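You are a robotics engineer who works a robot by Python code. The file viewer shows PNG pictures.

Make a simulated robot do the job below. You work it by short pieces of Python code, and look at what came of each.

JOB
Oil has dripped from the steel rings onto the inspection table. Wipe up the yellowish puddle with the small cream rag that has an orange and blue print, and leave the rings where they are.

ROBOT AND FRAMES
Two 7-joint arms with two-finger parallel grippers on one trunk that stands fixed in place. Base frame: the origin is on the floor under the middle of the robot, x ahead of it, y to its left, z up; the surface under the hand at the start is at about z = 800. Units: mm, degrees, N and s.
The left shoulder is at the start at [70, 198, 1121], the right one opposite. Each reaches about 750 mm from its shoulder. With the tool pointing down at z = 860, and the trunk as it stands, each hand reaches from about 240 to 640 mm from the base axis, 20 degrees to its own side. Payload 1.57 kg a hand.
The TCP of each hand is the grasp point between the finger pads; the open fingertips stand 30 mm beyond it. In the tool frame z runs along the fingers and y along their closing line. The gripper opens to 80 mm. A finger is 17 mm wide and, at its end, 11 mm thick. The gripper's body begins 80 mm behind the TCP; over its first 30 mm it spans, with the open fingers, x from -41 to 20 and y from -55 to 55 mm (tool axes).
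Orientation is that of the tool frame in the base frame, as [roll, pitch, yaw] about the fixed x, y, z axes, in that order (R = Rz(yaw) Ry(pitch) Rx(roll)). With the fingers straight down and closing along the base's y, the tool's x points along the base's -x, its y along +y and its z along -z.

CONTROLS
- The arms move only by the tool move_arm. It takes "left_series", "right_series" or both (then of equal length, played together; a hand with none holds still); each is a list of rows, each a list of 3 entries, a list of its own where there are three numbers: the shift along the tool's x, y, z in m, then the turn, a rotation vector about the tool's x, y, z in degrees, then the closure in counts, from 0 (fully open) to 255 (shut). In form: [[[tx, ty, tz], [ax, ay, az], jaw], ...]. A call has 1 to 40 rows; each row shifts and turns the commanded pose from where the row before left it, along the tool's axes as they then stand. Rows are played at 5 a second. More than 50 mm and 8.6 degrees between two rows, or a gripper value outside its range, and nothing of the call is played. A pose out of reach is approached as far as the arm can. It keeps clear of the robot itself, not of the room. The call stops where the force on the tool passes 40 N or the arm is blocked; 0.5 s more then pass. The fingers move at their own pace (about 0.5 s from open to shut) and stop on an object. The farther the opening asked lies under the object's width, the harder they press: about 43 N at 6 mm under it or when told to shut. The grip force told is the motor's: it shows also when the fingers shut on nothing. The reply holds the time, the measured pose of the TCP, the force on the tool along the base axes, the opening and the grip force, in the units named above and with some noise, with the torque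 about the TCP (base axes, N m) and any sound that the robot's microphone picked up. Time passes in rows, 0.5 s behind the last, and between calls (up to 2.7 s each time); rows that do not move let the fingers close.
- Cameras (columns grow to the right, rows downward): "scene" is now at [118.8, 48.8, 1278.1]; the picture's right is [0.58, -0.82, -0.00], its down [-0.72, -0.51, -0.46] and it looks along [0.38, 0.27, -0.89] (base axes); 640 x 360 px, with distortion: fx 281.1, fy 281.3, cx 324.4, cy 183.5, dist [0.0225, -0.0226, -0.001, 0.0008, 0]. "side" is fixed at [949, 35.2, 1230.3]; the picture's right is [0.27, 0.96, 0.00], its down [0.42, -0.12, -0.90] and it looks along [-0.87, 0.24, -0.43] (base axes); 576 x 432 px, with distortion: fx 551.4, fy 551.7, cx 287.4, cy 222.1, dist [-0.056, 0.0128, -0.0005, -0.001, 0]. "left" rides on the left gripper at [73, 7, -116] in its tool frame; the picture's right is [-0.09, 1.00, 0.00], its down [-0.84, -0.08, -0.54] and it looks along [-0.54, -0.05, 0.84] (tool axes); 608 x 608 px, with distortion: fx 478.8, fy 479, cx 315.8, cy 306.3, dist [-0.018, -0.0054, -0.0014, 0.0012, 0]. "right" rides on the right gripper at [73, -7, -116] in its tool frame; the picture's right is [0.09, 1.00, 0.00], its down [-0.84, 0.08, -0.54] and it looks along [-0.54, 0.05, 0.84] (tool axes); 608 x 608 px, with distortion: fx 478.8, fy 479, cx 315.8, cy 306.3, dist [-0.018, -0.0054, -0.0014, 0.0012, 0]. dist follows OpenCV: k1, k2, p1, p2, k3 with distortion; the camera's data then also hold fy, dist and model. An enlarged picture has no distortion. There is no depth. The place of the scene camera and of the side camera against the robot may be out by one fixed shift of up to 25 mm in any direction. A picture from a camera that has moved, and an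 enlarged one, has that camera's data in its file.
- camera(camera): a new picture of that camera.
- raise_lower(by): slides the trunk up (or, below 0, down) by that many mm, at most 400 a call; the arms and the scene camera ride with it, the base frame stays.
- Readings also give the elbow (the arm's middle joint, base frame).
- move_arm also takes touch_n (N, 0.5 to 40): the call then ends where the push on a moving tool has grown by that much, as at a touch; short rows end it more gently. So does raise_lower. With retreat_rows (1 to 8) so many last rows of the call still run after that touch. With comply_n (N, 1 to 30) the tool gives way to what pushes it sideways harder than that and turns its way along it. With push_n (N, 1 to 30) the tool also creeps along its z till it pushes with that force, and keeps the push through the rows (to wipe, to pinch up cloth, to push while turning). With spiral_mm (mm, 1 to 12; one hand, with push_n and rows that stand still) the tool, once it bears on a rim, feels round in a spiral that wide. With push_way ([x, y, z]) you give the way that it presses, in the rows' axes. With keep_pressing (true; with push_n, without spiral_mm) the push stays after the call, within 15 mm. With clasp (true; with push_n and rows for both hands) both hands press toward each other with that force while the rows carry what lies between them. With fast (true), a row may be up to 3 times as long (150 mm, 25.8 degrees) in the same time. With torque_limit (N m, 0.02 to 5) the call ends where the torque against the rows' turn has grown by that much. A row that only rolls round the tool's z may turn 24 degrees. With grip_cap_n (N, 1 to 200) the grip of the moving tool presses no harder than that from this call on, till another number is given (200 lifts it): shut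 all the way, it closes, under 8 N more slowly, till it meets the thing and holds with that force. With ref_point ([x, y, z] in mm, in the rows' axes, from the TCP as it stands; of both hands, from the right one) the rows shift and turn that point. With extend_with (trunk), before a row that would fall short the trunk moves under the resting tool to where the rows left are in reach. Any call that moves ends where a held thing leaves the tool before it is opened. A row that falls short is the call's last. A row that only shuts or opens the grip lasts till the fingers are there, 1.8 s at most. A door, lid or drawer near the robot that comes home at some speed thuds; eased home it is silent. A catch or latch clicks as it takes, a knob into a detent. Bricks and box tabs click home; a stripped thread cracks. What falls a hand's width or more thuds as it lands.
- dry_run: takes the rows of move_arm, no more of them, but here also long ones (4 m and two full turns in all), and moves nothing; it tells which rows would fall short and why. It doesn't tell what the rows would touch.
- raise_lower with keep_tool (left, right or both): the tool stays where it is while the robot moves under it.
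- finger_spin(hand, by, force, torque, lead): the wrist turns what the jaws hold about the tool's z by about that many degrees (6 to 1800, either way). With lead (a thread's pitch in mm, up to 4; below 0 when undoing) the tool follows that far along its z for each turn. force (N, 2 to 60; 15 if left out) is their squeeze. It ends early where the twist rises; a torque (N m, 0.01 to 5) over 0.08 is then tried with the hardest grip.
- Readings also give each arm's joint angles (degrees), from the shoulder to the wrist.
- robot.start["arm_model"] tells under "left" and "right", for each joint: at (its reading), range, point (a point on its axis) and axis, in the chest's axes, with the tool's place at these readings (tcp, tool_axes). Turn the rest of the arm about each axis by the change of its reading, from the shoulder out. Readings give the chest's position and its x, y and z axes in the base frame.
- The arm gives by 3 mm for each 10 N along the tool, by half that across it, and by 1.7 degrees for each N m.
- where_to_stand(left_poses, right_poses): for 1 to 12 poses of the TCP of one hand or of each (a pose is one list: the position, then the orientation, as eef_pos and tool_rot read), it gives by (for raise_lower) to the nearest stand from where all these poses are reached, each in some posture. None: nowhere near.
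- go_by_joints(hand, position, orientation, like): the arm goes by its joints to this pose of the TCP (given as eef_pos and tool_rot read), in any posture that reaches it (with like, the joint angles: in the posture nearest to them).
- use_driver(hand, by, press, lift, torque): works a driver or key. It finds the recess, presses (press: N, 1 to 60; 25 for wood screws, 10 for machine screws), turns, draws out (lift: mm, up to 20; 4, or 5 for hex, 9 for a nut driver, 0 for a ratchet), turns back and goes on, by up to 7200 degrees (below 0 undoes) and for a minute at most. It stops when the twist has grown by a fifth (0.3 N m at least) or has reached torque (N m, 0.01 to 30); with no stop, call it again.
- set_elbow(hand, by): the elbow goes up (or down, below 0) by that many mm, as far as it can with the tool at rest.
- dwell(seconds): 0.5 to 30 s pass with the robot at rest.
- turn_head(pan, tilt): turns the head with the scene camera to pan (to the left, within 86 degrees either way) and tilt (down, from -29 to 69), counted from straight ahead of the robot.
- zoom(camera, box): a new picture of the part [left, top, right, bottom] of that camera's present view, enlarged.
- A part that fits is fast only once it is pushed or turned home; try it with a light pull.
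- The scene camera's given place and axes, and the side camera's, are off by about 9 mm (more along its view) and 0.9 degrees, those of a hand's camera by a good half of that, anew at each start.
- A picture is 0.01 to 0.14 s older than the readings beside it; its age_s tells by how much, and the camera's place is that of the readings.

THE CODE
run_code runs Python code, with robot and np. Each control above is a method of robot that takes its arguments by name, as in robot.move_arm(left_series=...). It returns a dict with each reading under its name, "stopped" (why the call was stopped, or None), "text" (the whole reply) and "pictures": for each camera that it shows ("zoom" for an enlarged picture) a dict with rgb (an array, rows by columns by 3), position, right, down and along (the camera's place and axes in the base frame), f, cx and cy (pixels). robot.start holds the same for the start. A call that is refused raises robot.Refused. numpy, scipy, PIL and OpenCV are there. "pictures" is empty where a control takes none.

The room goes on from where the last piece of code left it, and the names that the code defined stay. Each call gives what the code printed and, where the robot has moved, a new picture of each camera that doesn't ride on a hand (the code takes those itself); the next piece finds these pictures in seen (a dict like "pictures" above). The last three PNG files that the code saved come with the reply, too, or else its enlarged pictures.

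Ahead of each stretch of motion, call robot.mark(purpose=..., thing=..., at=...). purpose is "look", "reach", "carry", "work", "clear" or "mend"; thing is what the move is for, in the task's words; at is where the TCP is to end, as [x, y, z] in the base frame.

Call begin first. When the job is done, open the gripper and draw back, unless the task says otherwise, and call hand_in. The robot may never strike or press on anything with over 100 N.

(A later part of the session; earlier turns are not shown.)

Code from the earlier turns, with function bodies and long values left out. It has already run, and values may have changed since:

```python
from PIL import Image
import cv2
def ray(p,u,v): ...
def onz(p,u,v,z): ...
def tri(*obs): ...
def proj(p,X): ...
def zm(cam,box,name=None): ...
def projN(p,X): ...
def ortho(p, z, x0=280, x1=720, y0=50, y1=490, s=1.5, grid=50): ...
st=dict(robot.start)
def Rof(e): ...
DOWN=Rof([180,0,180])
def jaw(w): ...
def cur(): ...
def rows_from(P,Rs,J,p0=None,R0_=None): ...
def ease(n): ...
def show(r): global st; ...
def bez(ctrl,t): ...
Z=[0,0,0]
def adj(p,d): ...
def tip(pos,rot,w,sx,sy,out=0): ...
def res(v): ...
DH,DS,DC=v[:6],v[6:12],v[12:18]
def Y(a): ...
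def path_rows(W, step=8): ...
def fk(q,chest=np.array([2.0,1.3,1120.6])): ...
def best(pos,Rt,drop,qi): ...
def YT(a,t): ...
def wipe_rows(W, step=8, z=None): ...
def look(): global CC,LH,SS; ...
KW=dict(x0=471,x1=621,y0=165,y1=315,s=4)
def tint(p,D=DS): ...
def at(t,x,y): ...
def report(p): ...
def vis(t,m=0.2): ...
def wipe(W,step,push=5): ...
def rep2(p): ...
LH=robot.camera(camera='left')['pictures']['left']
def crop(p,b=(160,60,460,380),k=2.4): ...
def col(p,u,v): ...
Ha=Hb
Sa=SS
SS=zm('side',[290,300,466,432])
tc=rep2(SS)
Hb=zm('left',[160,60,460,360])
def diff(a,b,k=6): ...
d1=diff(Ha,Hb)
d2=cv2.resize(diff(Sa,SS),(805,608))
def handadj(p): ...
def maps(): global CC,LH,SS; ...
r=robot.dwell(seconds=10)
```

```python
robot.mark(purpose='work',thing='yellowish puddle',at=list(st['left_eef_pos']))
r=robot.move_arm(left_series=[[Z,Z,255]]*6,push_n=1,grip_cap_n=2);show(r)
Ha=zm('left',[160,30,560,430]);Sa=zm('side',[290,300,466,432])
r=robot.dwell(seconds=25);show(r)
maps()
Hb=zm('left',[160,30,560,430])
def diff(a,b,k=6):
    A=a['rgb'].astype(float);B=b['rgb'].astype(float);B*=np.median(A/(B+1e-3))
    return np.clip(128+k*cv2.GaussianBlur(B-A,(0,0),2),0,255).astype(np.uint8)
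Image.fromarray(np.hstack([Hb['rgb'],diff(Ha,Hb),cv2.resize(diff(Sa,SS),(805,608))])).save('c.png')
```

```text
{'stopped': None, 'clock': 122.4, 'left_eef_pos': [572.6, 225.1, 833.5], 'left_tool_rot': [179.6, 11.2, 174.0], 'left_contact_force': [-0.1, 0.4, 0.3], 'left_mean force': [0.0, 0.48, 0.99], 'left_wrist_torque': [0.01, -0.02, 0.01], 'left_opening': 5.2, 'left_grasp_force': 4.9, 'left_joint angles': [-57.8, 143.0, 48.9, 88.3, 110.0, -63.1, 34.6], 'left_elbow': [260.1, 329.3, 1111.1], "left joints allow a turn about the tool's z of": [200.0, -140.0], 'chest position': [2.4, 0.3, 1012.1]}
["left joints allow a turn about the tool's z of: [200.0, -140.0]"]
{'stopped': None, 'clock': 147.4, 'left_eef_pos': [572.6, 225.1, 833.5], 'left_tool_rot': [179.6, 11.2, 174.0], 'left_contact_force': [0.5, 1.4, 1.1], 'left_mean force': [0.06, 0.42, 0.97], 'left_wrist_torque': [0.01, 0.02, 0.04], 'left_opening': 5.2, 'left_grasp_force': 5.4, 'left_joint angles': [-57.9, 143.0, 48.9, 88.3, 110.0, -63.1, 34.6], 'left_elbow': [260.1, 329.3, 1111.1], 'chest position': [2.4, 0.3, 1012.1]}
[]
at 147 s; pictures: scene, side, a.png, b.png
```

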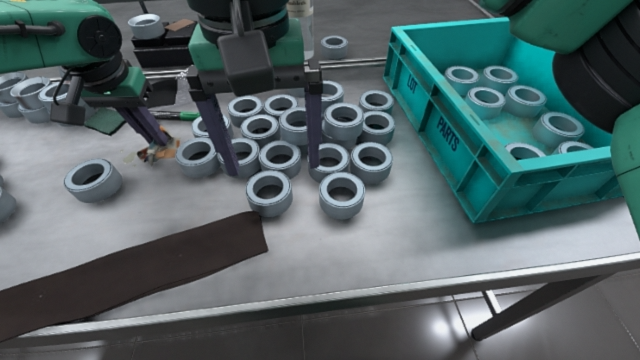

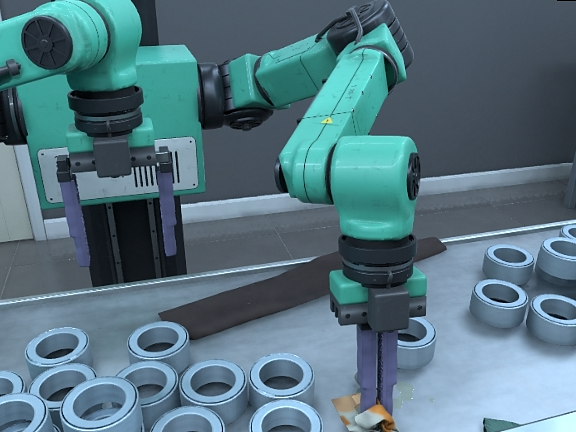

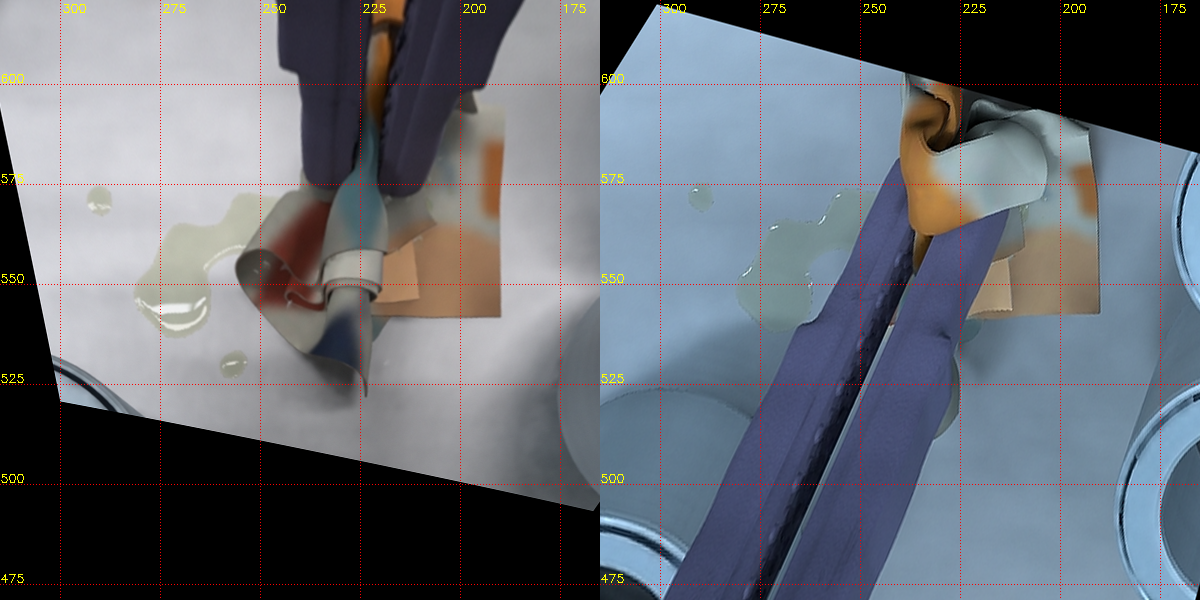

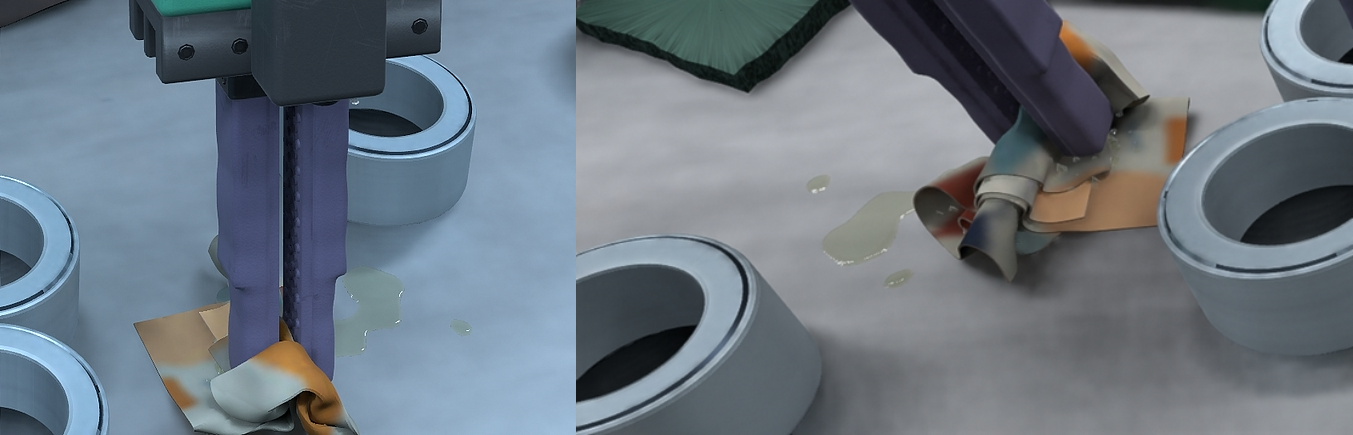

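View /workdir/runs/start0/c.png

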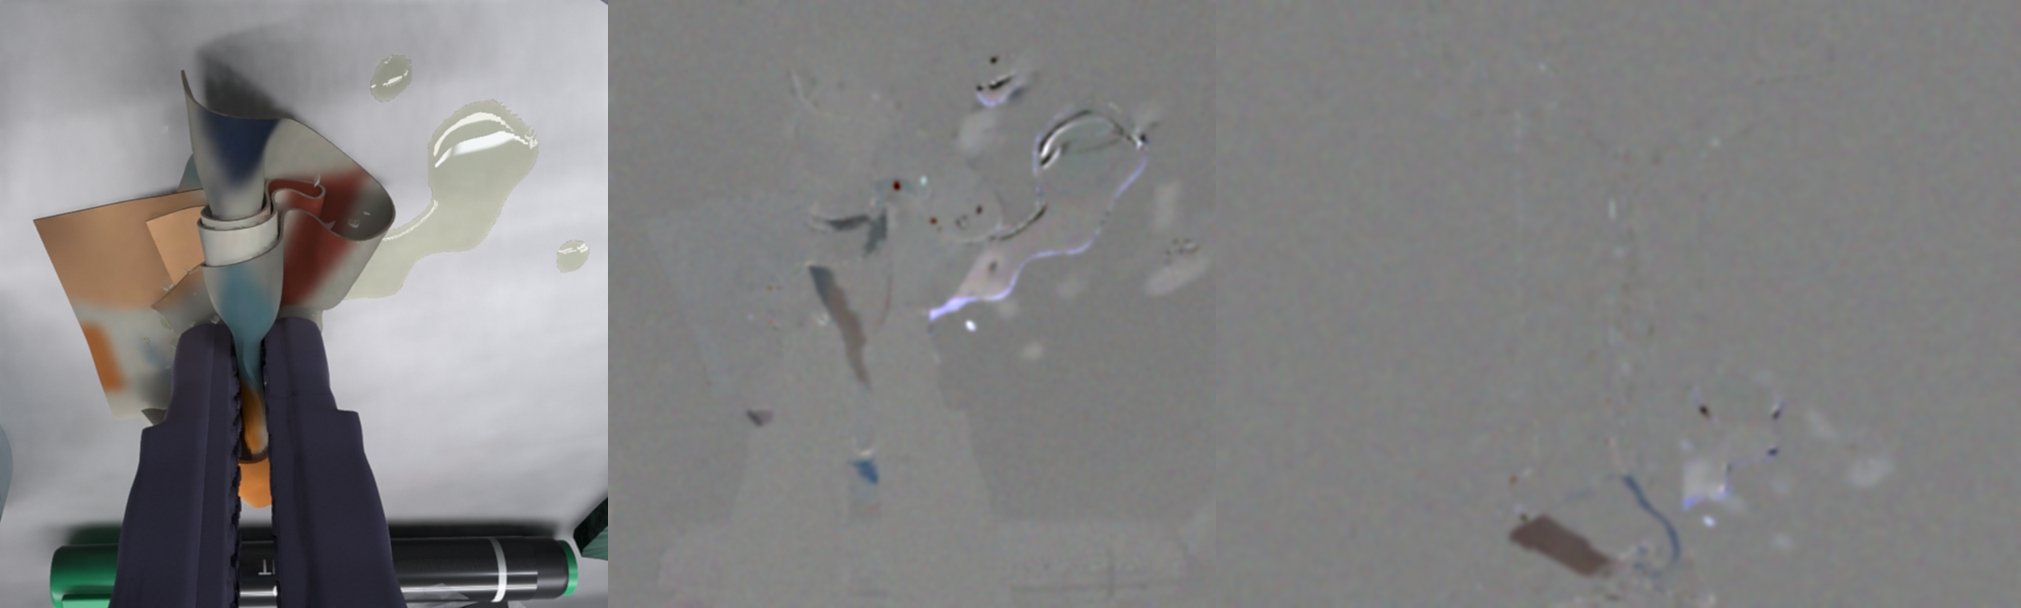

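```python
r=wipe([(564,240,8,6),(552,255,25,1),(544,264,38,-3)],1.25,push=1.5)
r=robot.dwell(seconds=10)
maps()
```

```text
38 every row is in reach
{'stopped': None, 'clock': 155.4, 'left_eef_pos': [553.2, 269.3, 833.9], 'left_tool_rot': [180.0, -3.4, -142.2], 'left_contact_force': [-1.2, -0.9, 2.1], 'left_wrist_torque': [-0.01, -0.03, -0.03], 'left_opening': 5.4, 'left_grasp_force': 5.3, 'left_joint angles': [-61.1, 146.5, 47.8, 70.9, 124.6, -77.7, 61.7], 'left_elbow': [270.0, 317.5, 1100.3], "left joints allow a turn about the tool's z of": [230.0, -110.0], 'chest position': [2.5, 0.3, 1012.1]}
["left joints allow a turn about the tool's z of: [230.0, -110.0]"]
at 165 s; pictures: scene, side, a.png, b.png, c.png
```

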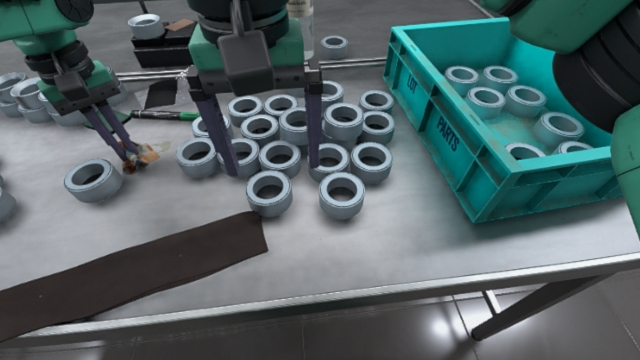

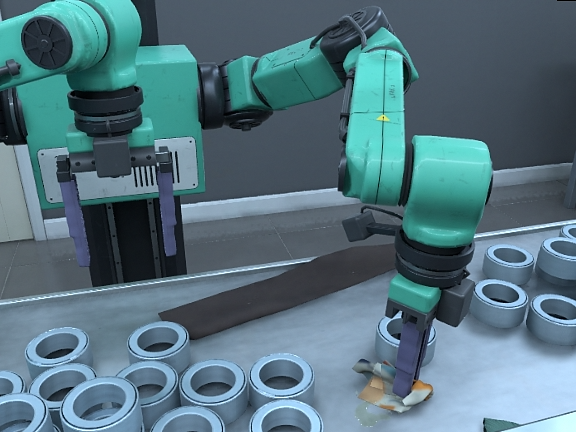

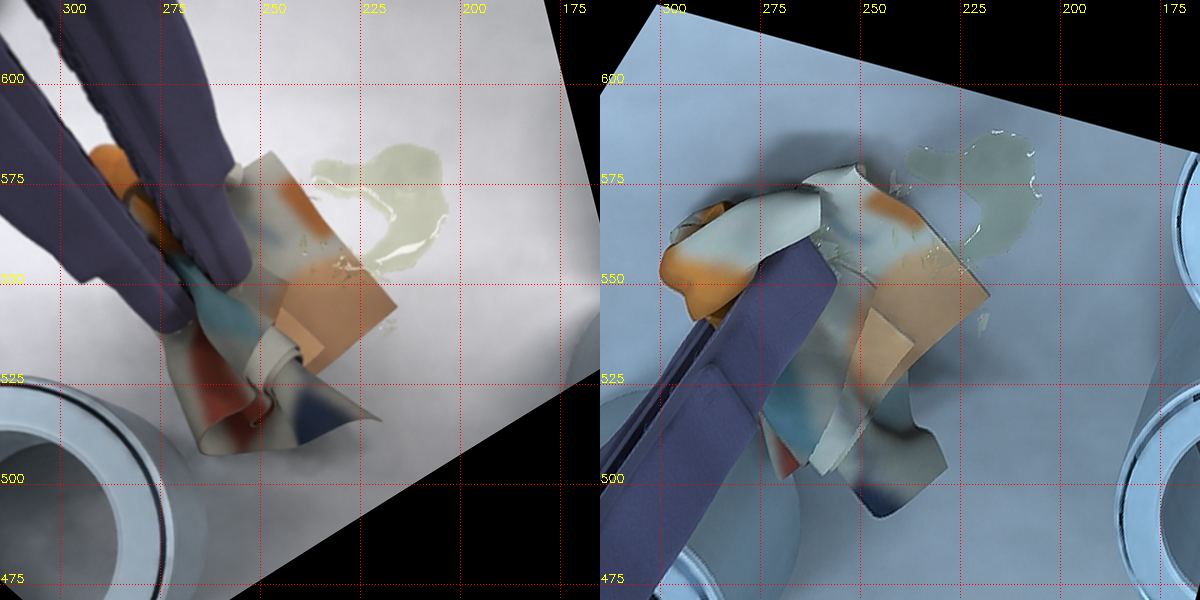

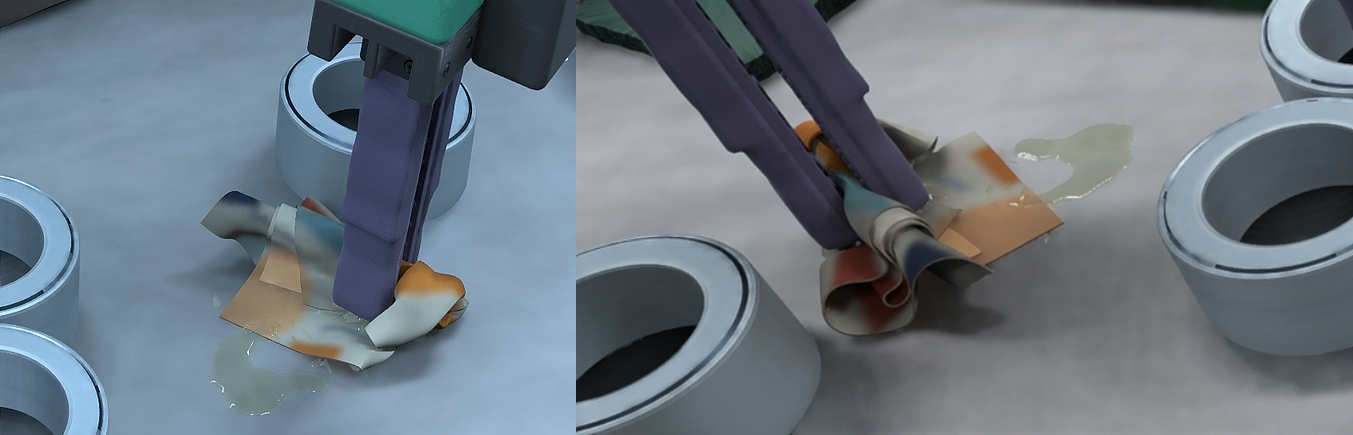

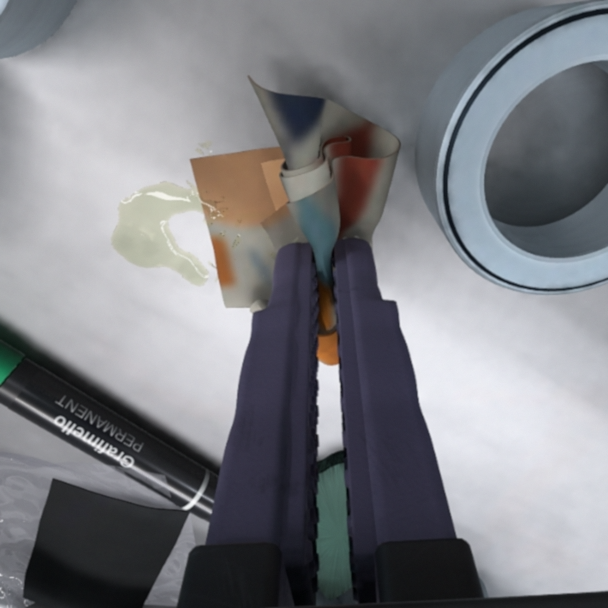

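```python
r=wipe([(530,256,32,-3),(526,242,16,-2),(538,224,-6,1),(556,212,-18,6)],2.0,push=1.5)
r=robot.dwell(seconds=15)
maps()
```

```text
38 every row is in reach
{'stopped': None, 'clock': 173.4, 'left_eef_pos': [560.5, 210.1, 834.0], 'left_tool_rot': [179.7, 6.1, 162.0], 'left_contact_force': [0.2, 0.6, 1.1], 'left_wrist_torque': [-0.01, 0.02, 0.02], 'left_opening': 5.4, 'left_grasp_force': 4.9, 'left_joint angles': [-60.4, 144.8, 52.8, 85.0, 113.7, -69.1, 21.1], 'left_elbow': [269.4, 324.5, 1104.4], "left joints allow a turn about the tool's z of": [190.0, -150.0], 'chest position': [2.4, 0.2, 1012.1]}
["left joints allow a turn about the tool's z of: [190.0, -150.0]"]
at 188 s; pictures: scene, side, a.png, b.png, c.png
```

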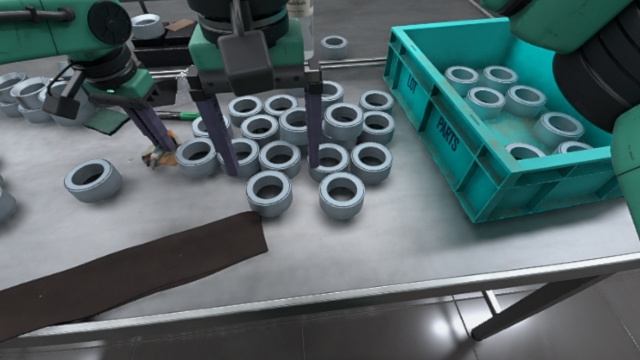

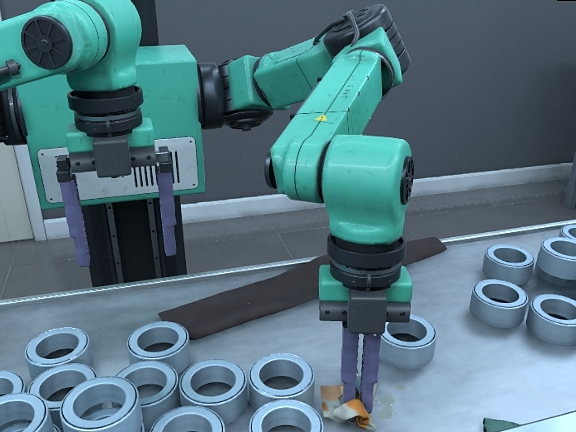

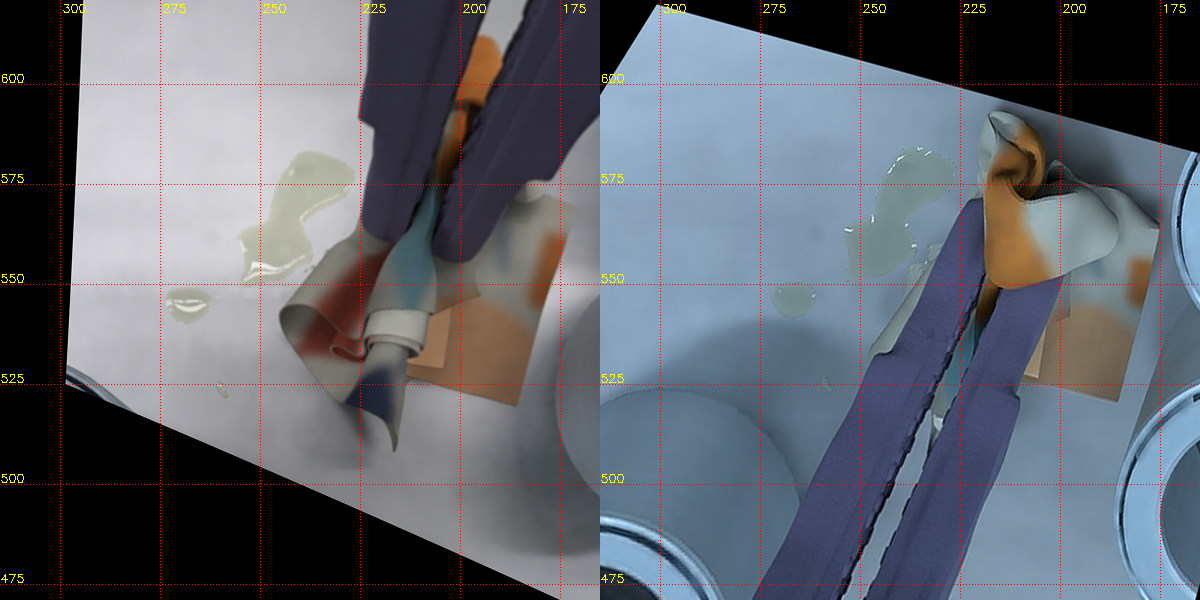

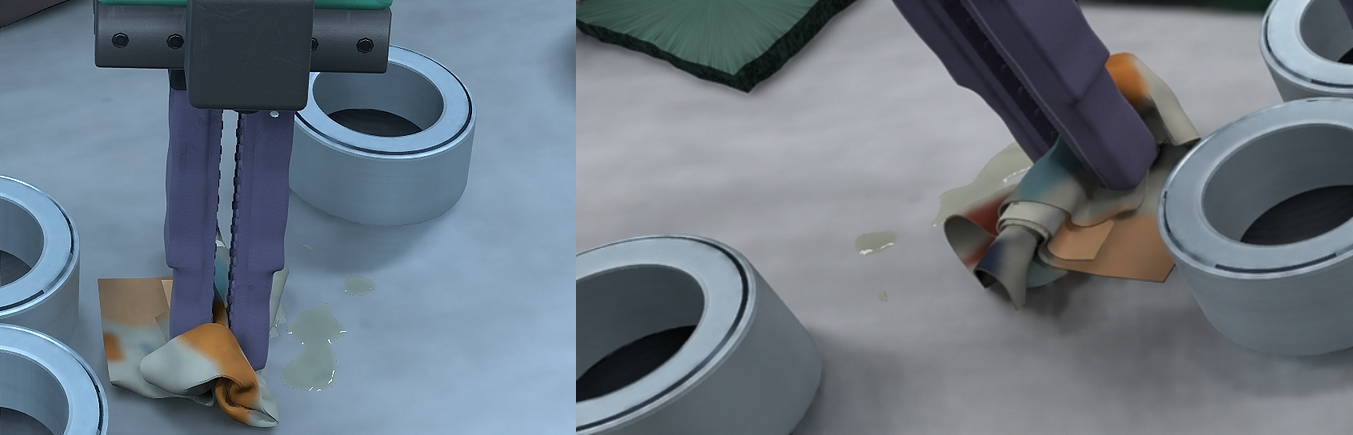

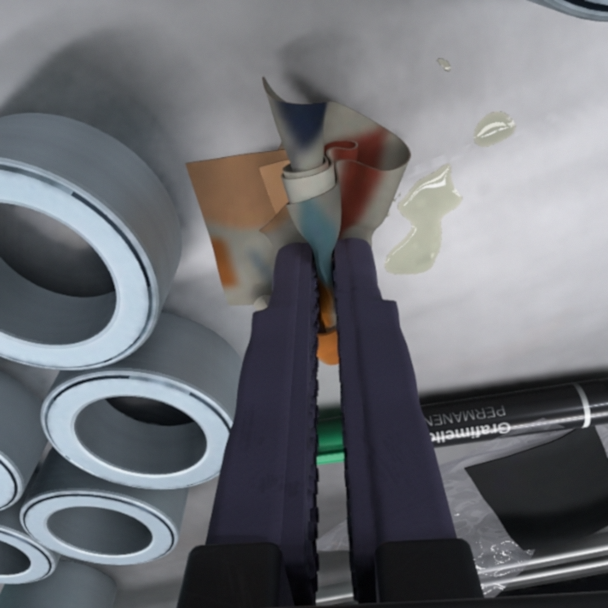

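```python
r=wipe([(561,223,-10,6),(559,234,0,5),(550,240,8,2)],0.9,push=1.5)
r=robot.dwell(seconds=15)
maps()
```

```text
39 every row is in reach
{'stopped': None, 'clock': 196.5, 'left_eef_pos': [557.9, 241.0, 833.5], 'left_tool_rot': [-180.0, 1.9, -172.0], 'left_contact_force': [-0.4, 0.4, 2.4], 'left_wrist_torque': [-0.03, 0.01, -0.02], 'left_opening': 5.3, 'left_grasp_force': 4.8, 'left_joint angles': [-60.0, 146.1, 49.7, 79.2, 117.9, -73.1, 40.8], 'left_elbow': [270.4, 319.3, 1104.2], "left joints allow a turn about the tool's z of": [210.0, -130.0], 'chest position': [2.4, 0.1, 1012.1]}
["left joints allow a turn about the tool's z of: [210.0, -130.0]"]
at 212 s; pictures: scene, side, a.png, b.png, c.png
```

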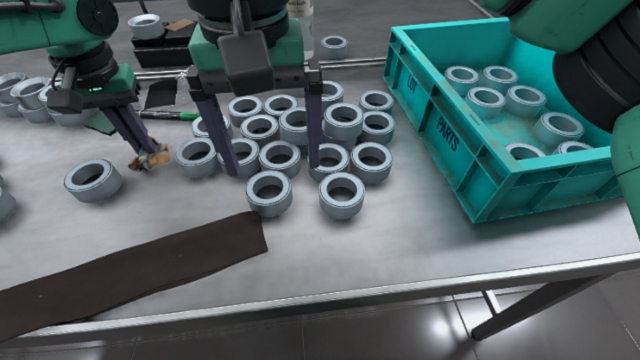

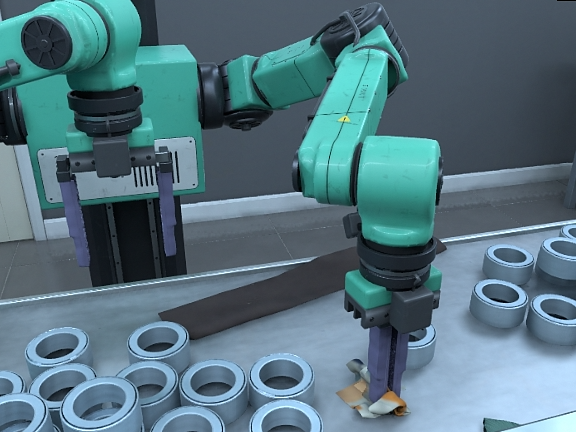

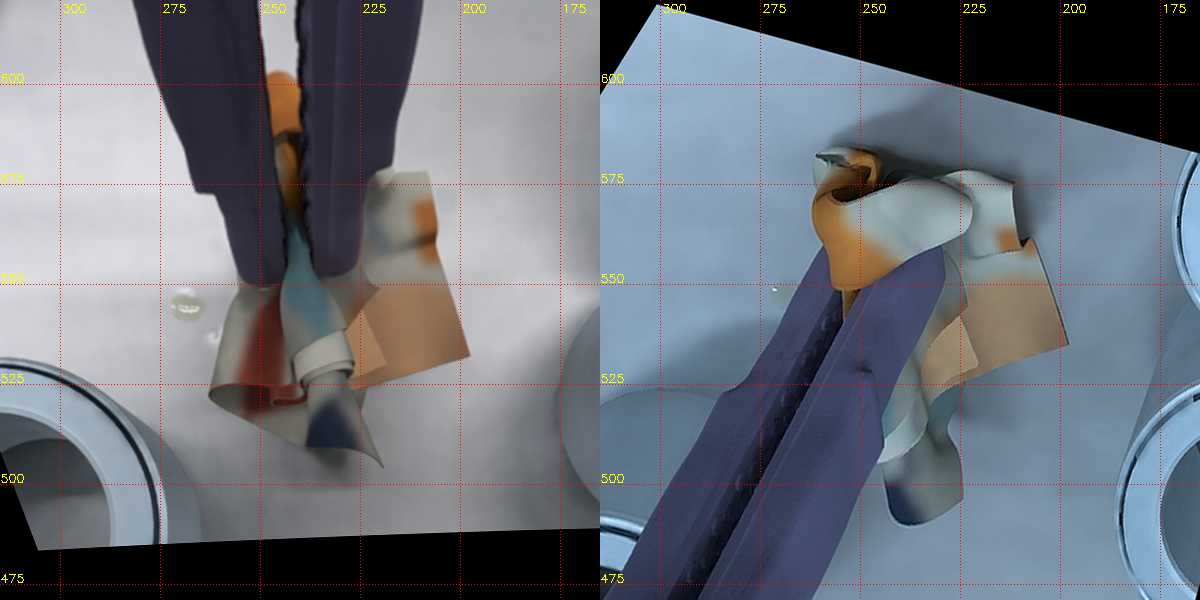

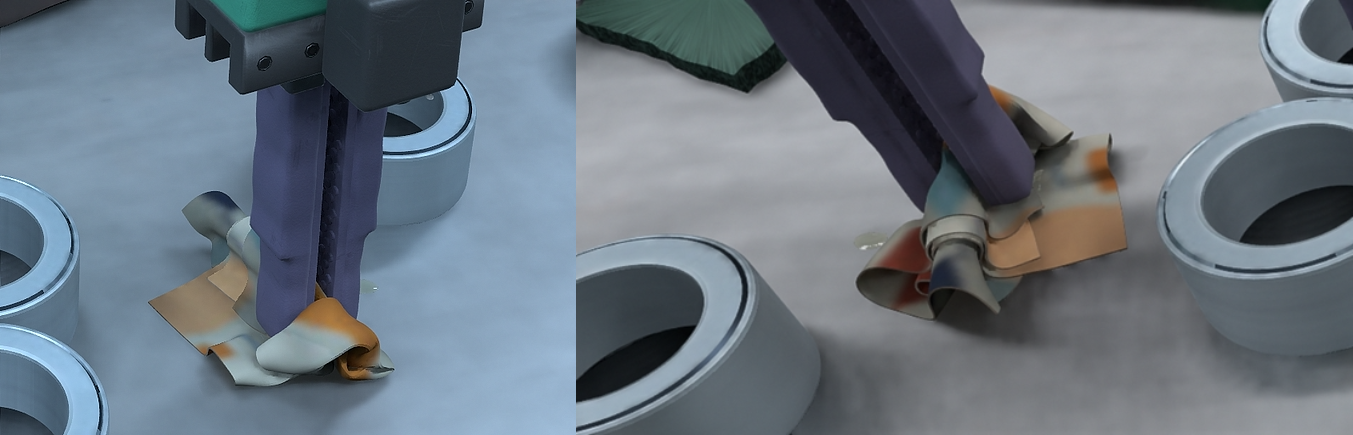

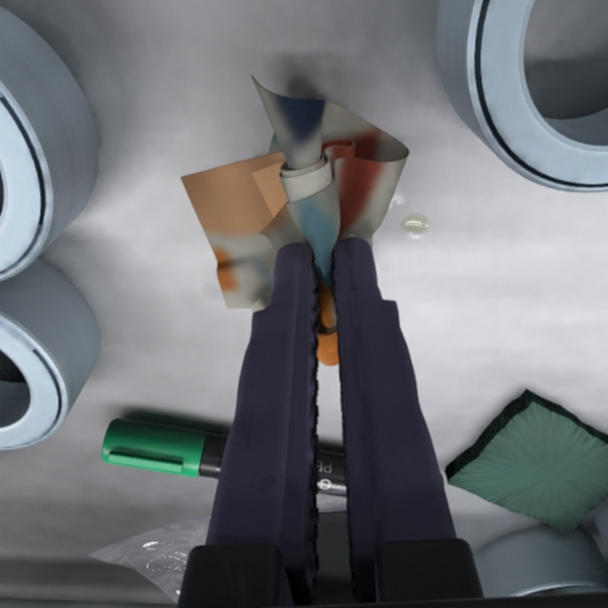

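```python
r=wipe([(542,250,22,1),(533,258,36,0)],1.0,push=1.5)
r=robot.dwell(seconds=10)
maps()
```

```text
26 every row is in reach
{'stopped': None, 'clock': 217.1, 'left_eef_pos': [540.7, 263.3, 834.3], 'left_tool_rot': [-179.8, 0.1, -144.0], 'left_contact_force': [1.1, -0.6, 1.3], 'left_wrist_torque': [-0.02, 0.05, -0.01], 'left_opening': 4.8, 'left_grasp_force': 4.9, 'left_joint angles': [-55.7, 143.1, 44.6, 82.9, 120.8, -72.6, 66.3], 'left_elbow': [256.9, 333.9, 1115.1], "left joints allow a turn about the tool's z of": [240.0, -100.0], 'chest position': [2.4, 0.2, 1012.1]}
["left joints allow a turn about the tool's z of: [240.0, -100.0]"]
at 227 s; pictures: scene, side, a.png, b.png, c.png
```

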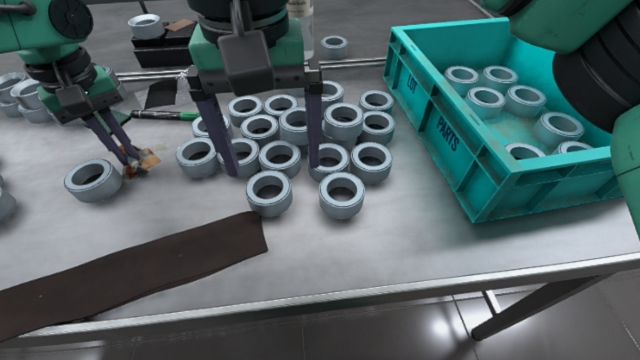

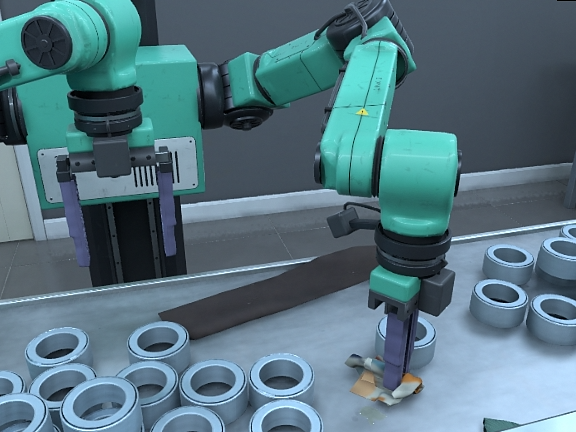

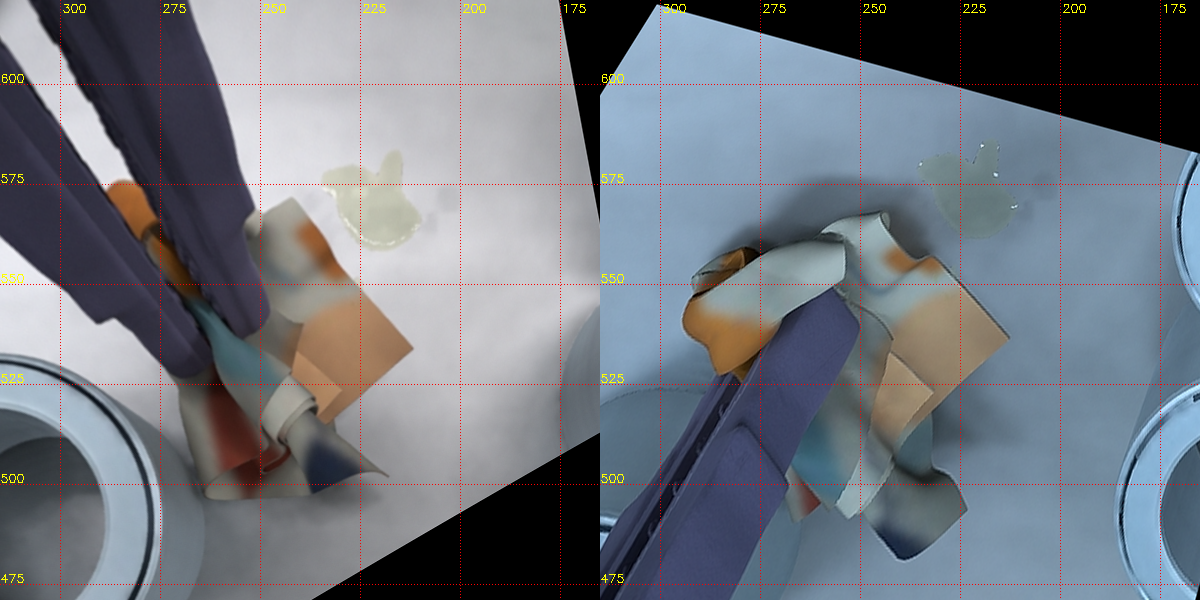

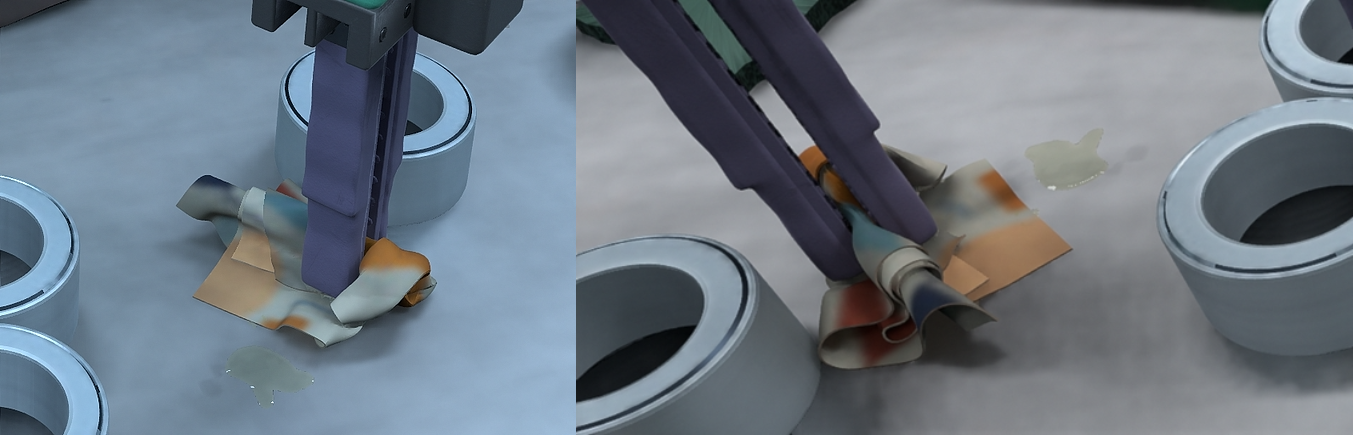

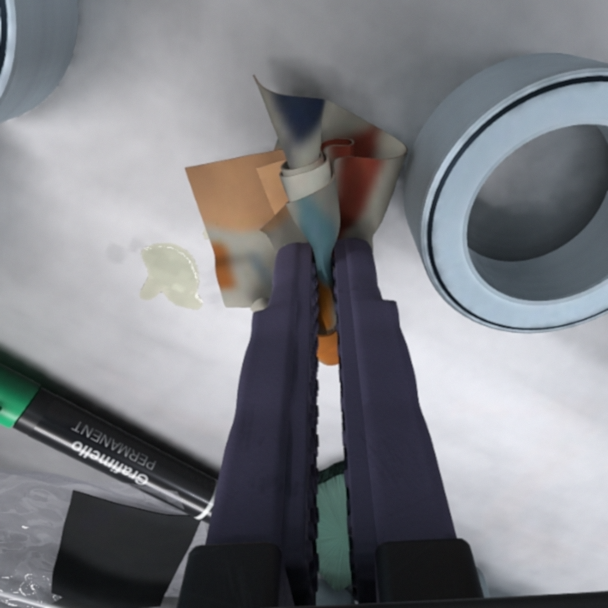

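```python
r=wipe([(533,240,16,0),(538,224,-4,1),(549,215,-14,3)],2.2,push=1.5)
r=wipe([(559,210,-16,6),(568,211,-16,8),(571,219,-14,8),(564,224,-12,6),(555,220,-12,4)],1.25,push=1.5)
r=robot.dwell(seconds=12)
maps()
```

```text
23 every row is in reach
{'stopped': None, 'clock': 232.1, 'left_eef_pos': [554.5, 213.9, 833.5], 'left_tool_rot': [179.8, 3.0, 166.2], 'left_contact_force': [0.1, 0.6, 0.5], 'left_wrist_torque': [0.03, 0.02, 0.0], 'left_opening': 4.8, 'left_grasp_force': 5.0, 'left_joint angles': [-60.4, 146.1, 52.5, 83.3, 115.8, -72.1, 24.2], 'left_elbow': [267.2, 319.6, 1108.2], "left joints allow a turn about the tool's z of": [190.0, -140.0], 'chest position': [2.5, 0.2, 1012.1]}
["left joints allow a turn about the tool's z of: [190.0, -140.0]"]
39 every row is in reach
{'stopped': None, 'clock': 240.4, 'left_eef_pos': [561.8, 217.9, 833.8], 'left_tool_rot': [-180.0, 4.0, 167.9], 'left_contact_force': [0.9, 0.5, 1.2], 'left_wrist_torque': [0.0, 0.01, 0.0], 'left_opening': 4.8, 'left_grasp_force': 4.6, 'left_joint angles': [-60.8, 146.1, 52.2, 81.9, 115.6, -71.1, 24.8], 'left_elbow': [269.3, 318.9, 1106.4], "left joints allow a turn about the tool's z of": [190.0, -140.0], 'chest position': [2.5, 0.2, 1012.1]}
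["left joints allow a turn about the tool's z of: [190.0, -140.0]"]
at 252 s; pictures: scene, side, a.png, b.png, c.png
```

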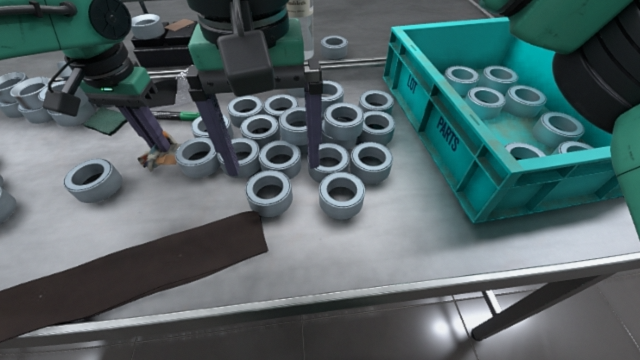

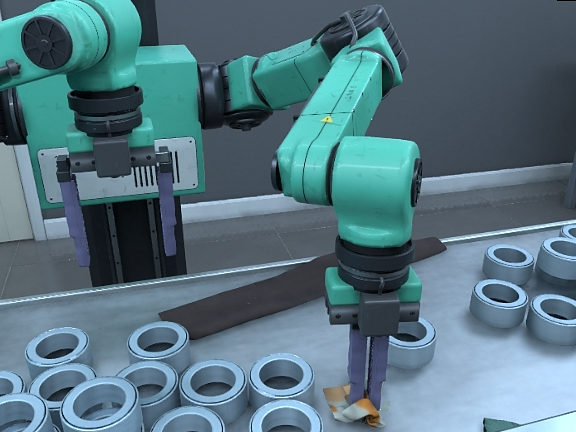

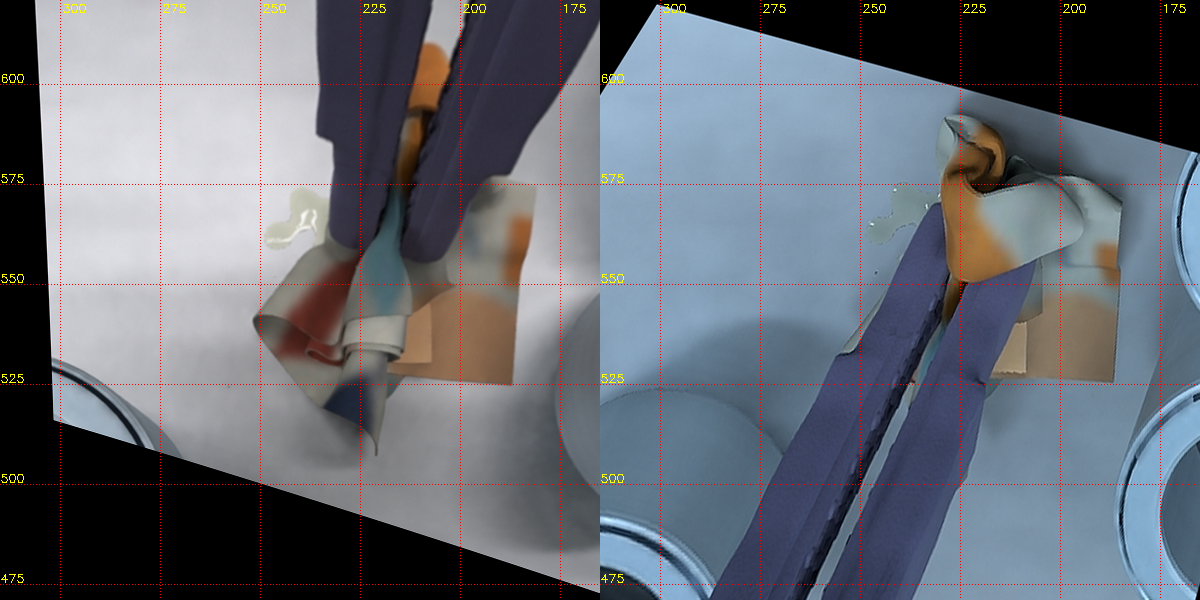

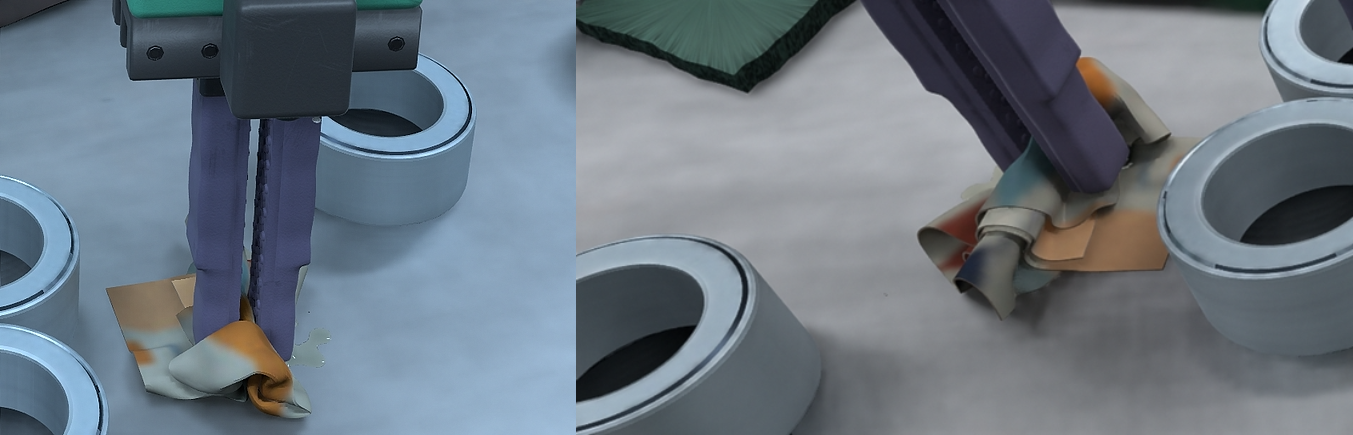

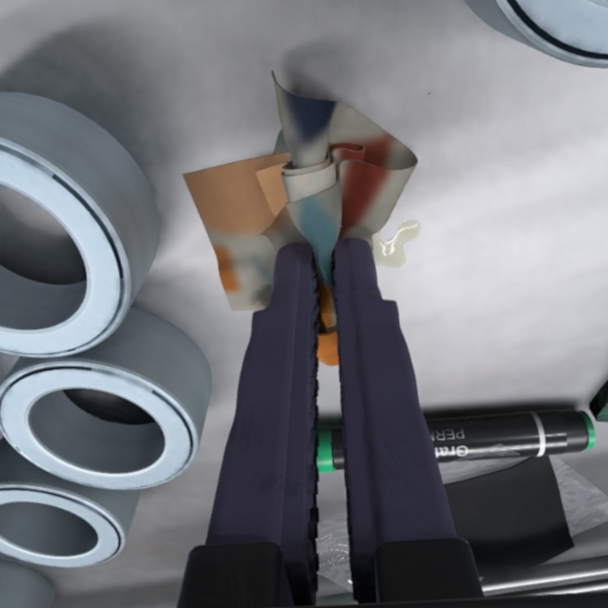

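```python
r=wipe([(551,229,-8,2),(543,234,-4,-1),(536,234,-2,-3)],0.75,push=1.5)
r=robot.dwell(seconds=12)
maps()
_=zm('side',[335,355,431,427],'c.png')
```

```text
37 every row is in reach
{'stopped': None, 'clock': 260.2, 'left_eef_pos': [546.6, 233.7, 833.9], 'left_tool_rot': [-179.7, -2.9, 177.9], 'left_contact_force': [0.5, -0.5, 0.7], 'left_wrist_torque': [-0.01, -0.01, 0.0], 'left_opening': 4.8, 'left_grasp_force': 4.8, 'left_joint angles': [-61.8, 146.9, 52.3, 77.1, 120.0, -78.5, 30.1], 'left_elbow': [275.3, 316.6, 1101.8], "left joints allow a turn about the tool's z of": [200.0, -140.0], 'chest position': [2.4, 0.2, 1012.1]}
["left joints allow a turn about the tool's z of: [200.0, -140.0]"]
at 272 s; pictures: scene, side, a.png, b.png, c.png
```

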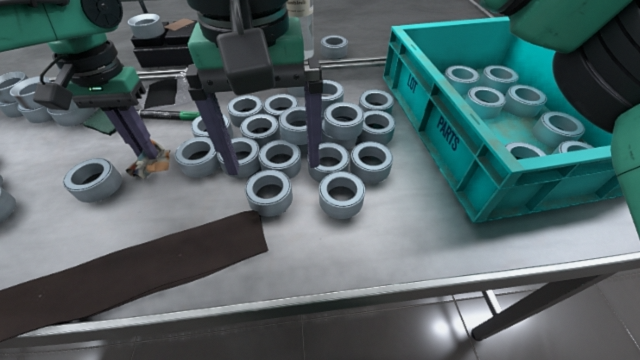

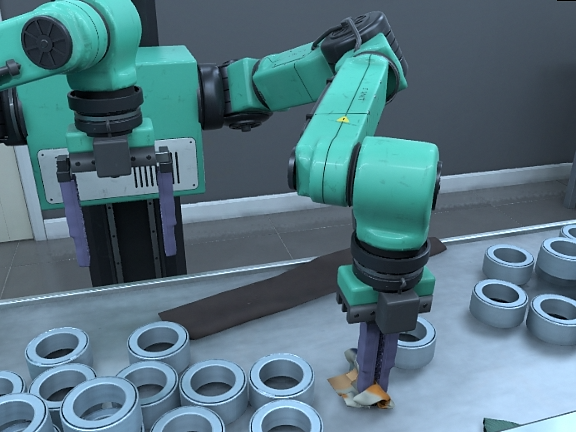

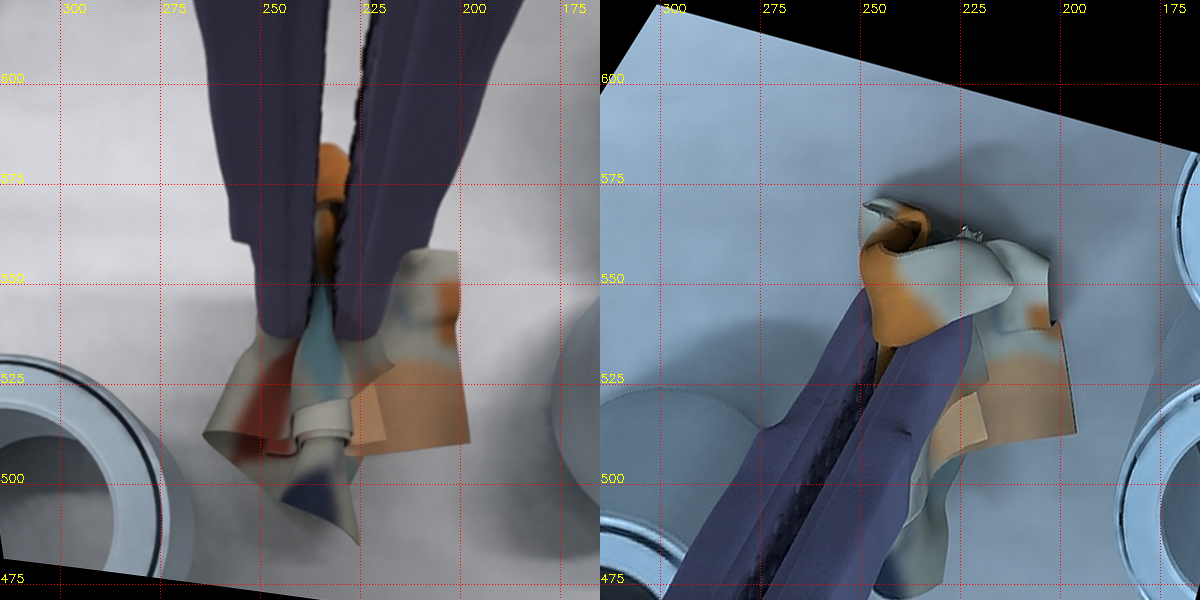

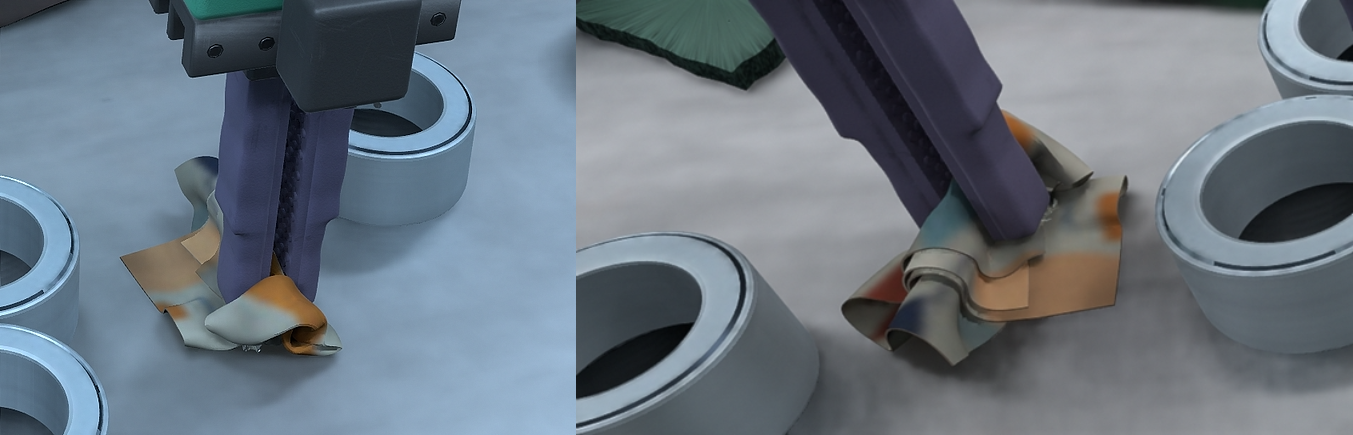

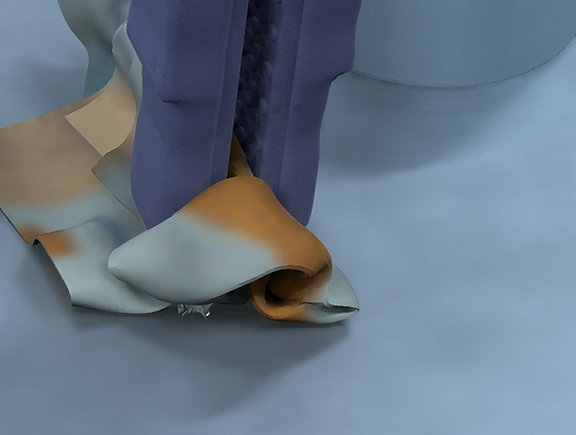

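```python
r=wipe([(533,224,-14,-2),(523,221,-16,-3),(511,224,-10,-3)],0.9,push=1.5)
r=robot.dwell(seconds=8)
maps()
_=zm('side',[320,340,430,425],'c.png')
```

```text
38 every row is in reach
{'stopped': None, 'clock': 280.1, 'left_eef_pos': [519.9, 222.5, 834.0], 'left_tool_rot': [-180.0, -3.1, 170.1], 'left_contact_force': [0.3, -0.5, 0.9], 'left_wrist_torque': [0.0, -0.05, 0.02], 'left_opening': 4.8, 'left_grasp_force': 4.9, 'left_joint angles': [-59.0, 142.3, 53.2, 88.2, 116.8, -78.2, 29.2], 'left_elbow': [262.6, 335.9, 1106.6], "left joints allow a turn about the tool's z of": [200.0, -140.0], 'chest position': [3.2, 1.1, 1010.8]}
["left joints allow a turn about the tool's z of: [200.0, -140.0]"]
at 288 s; pictures: scene, side, a.png, b.png, c.png
```

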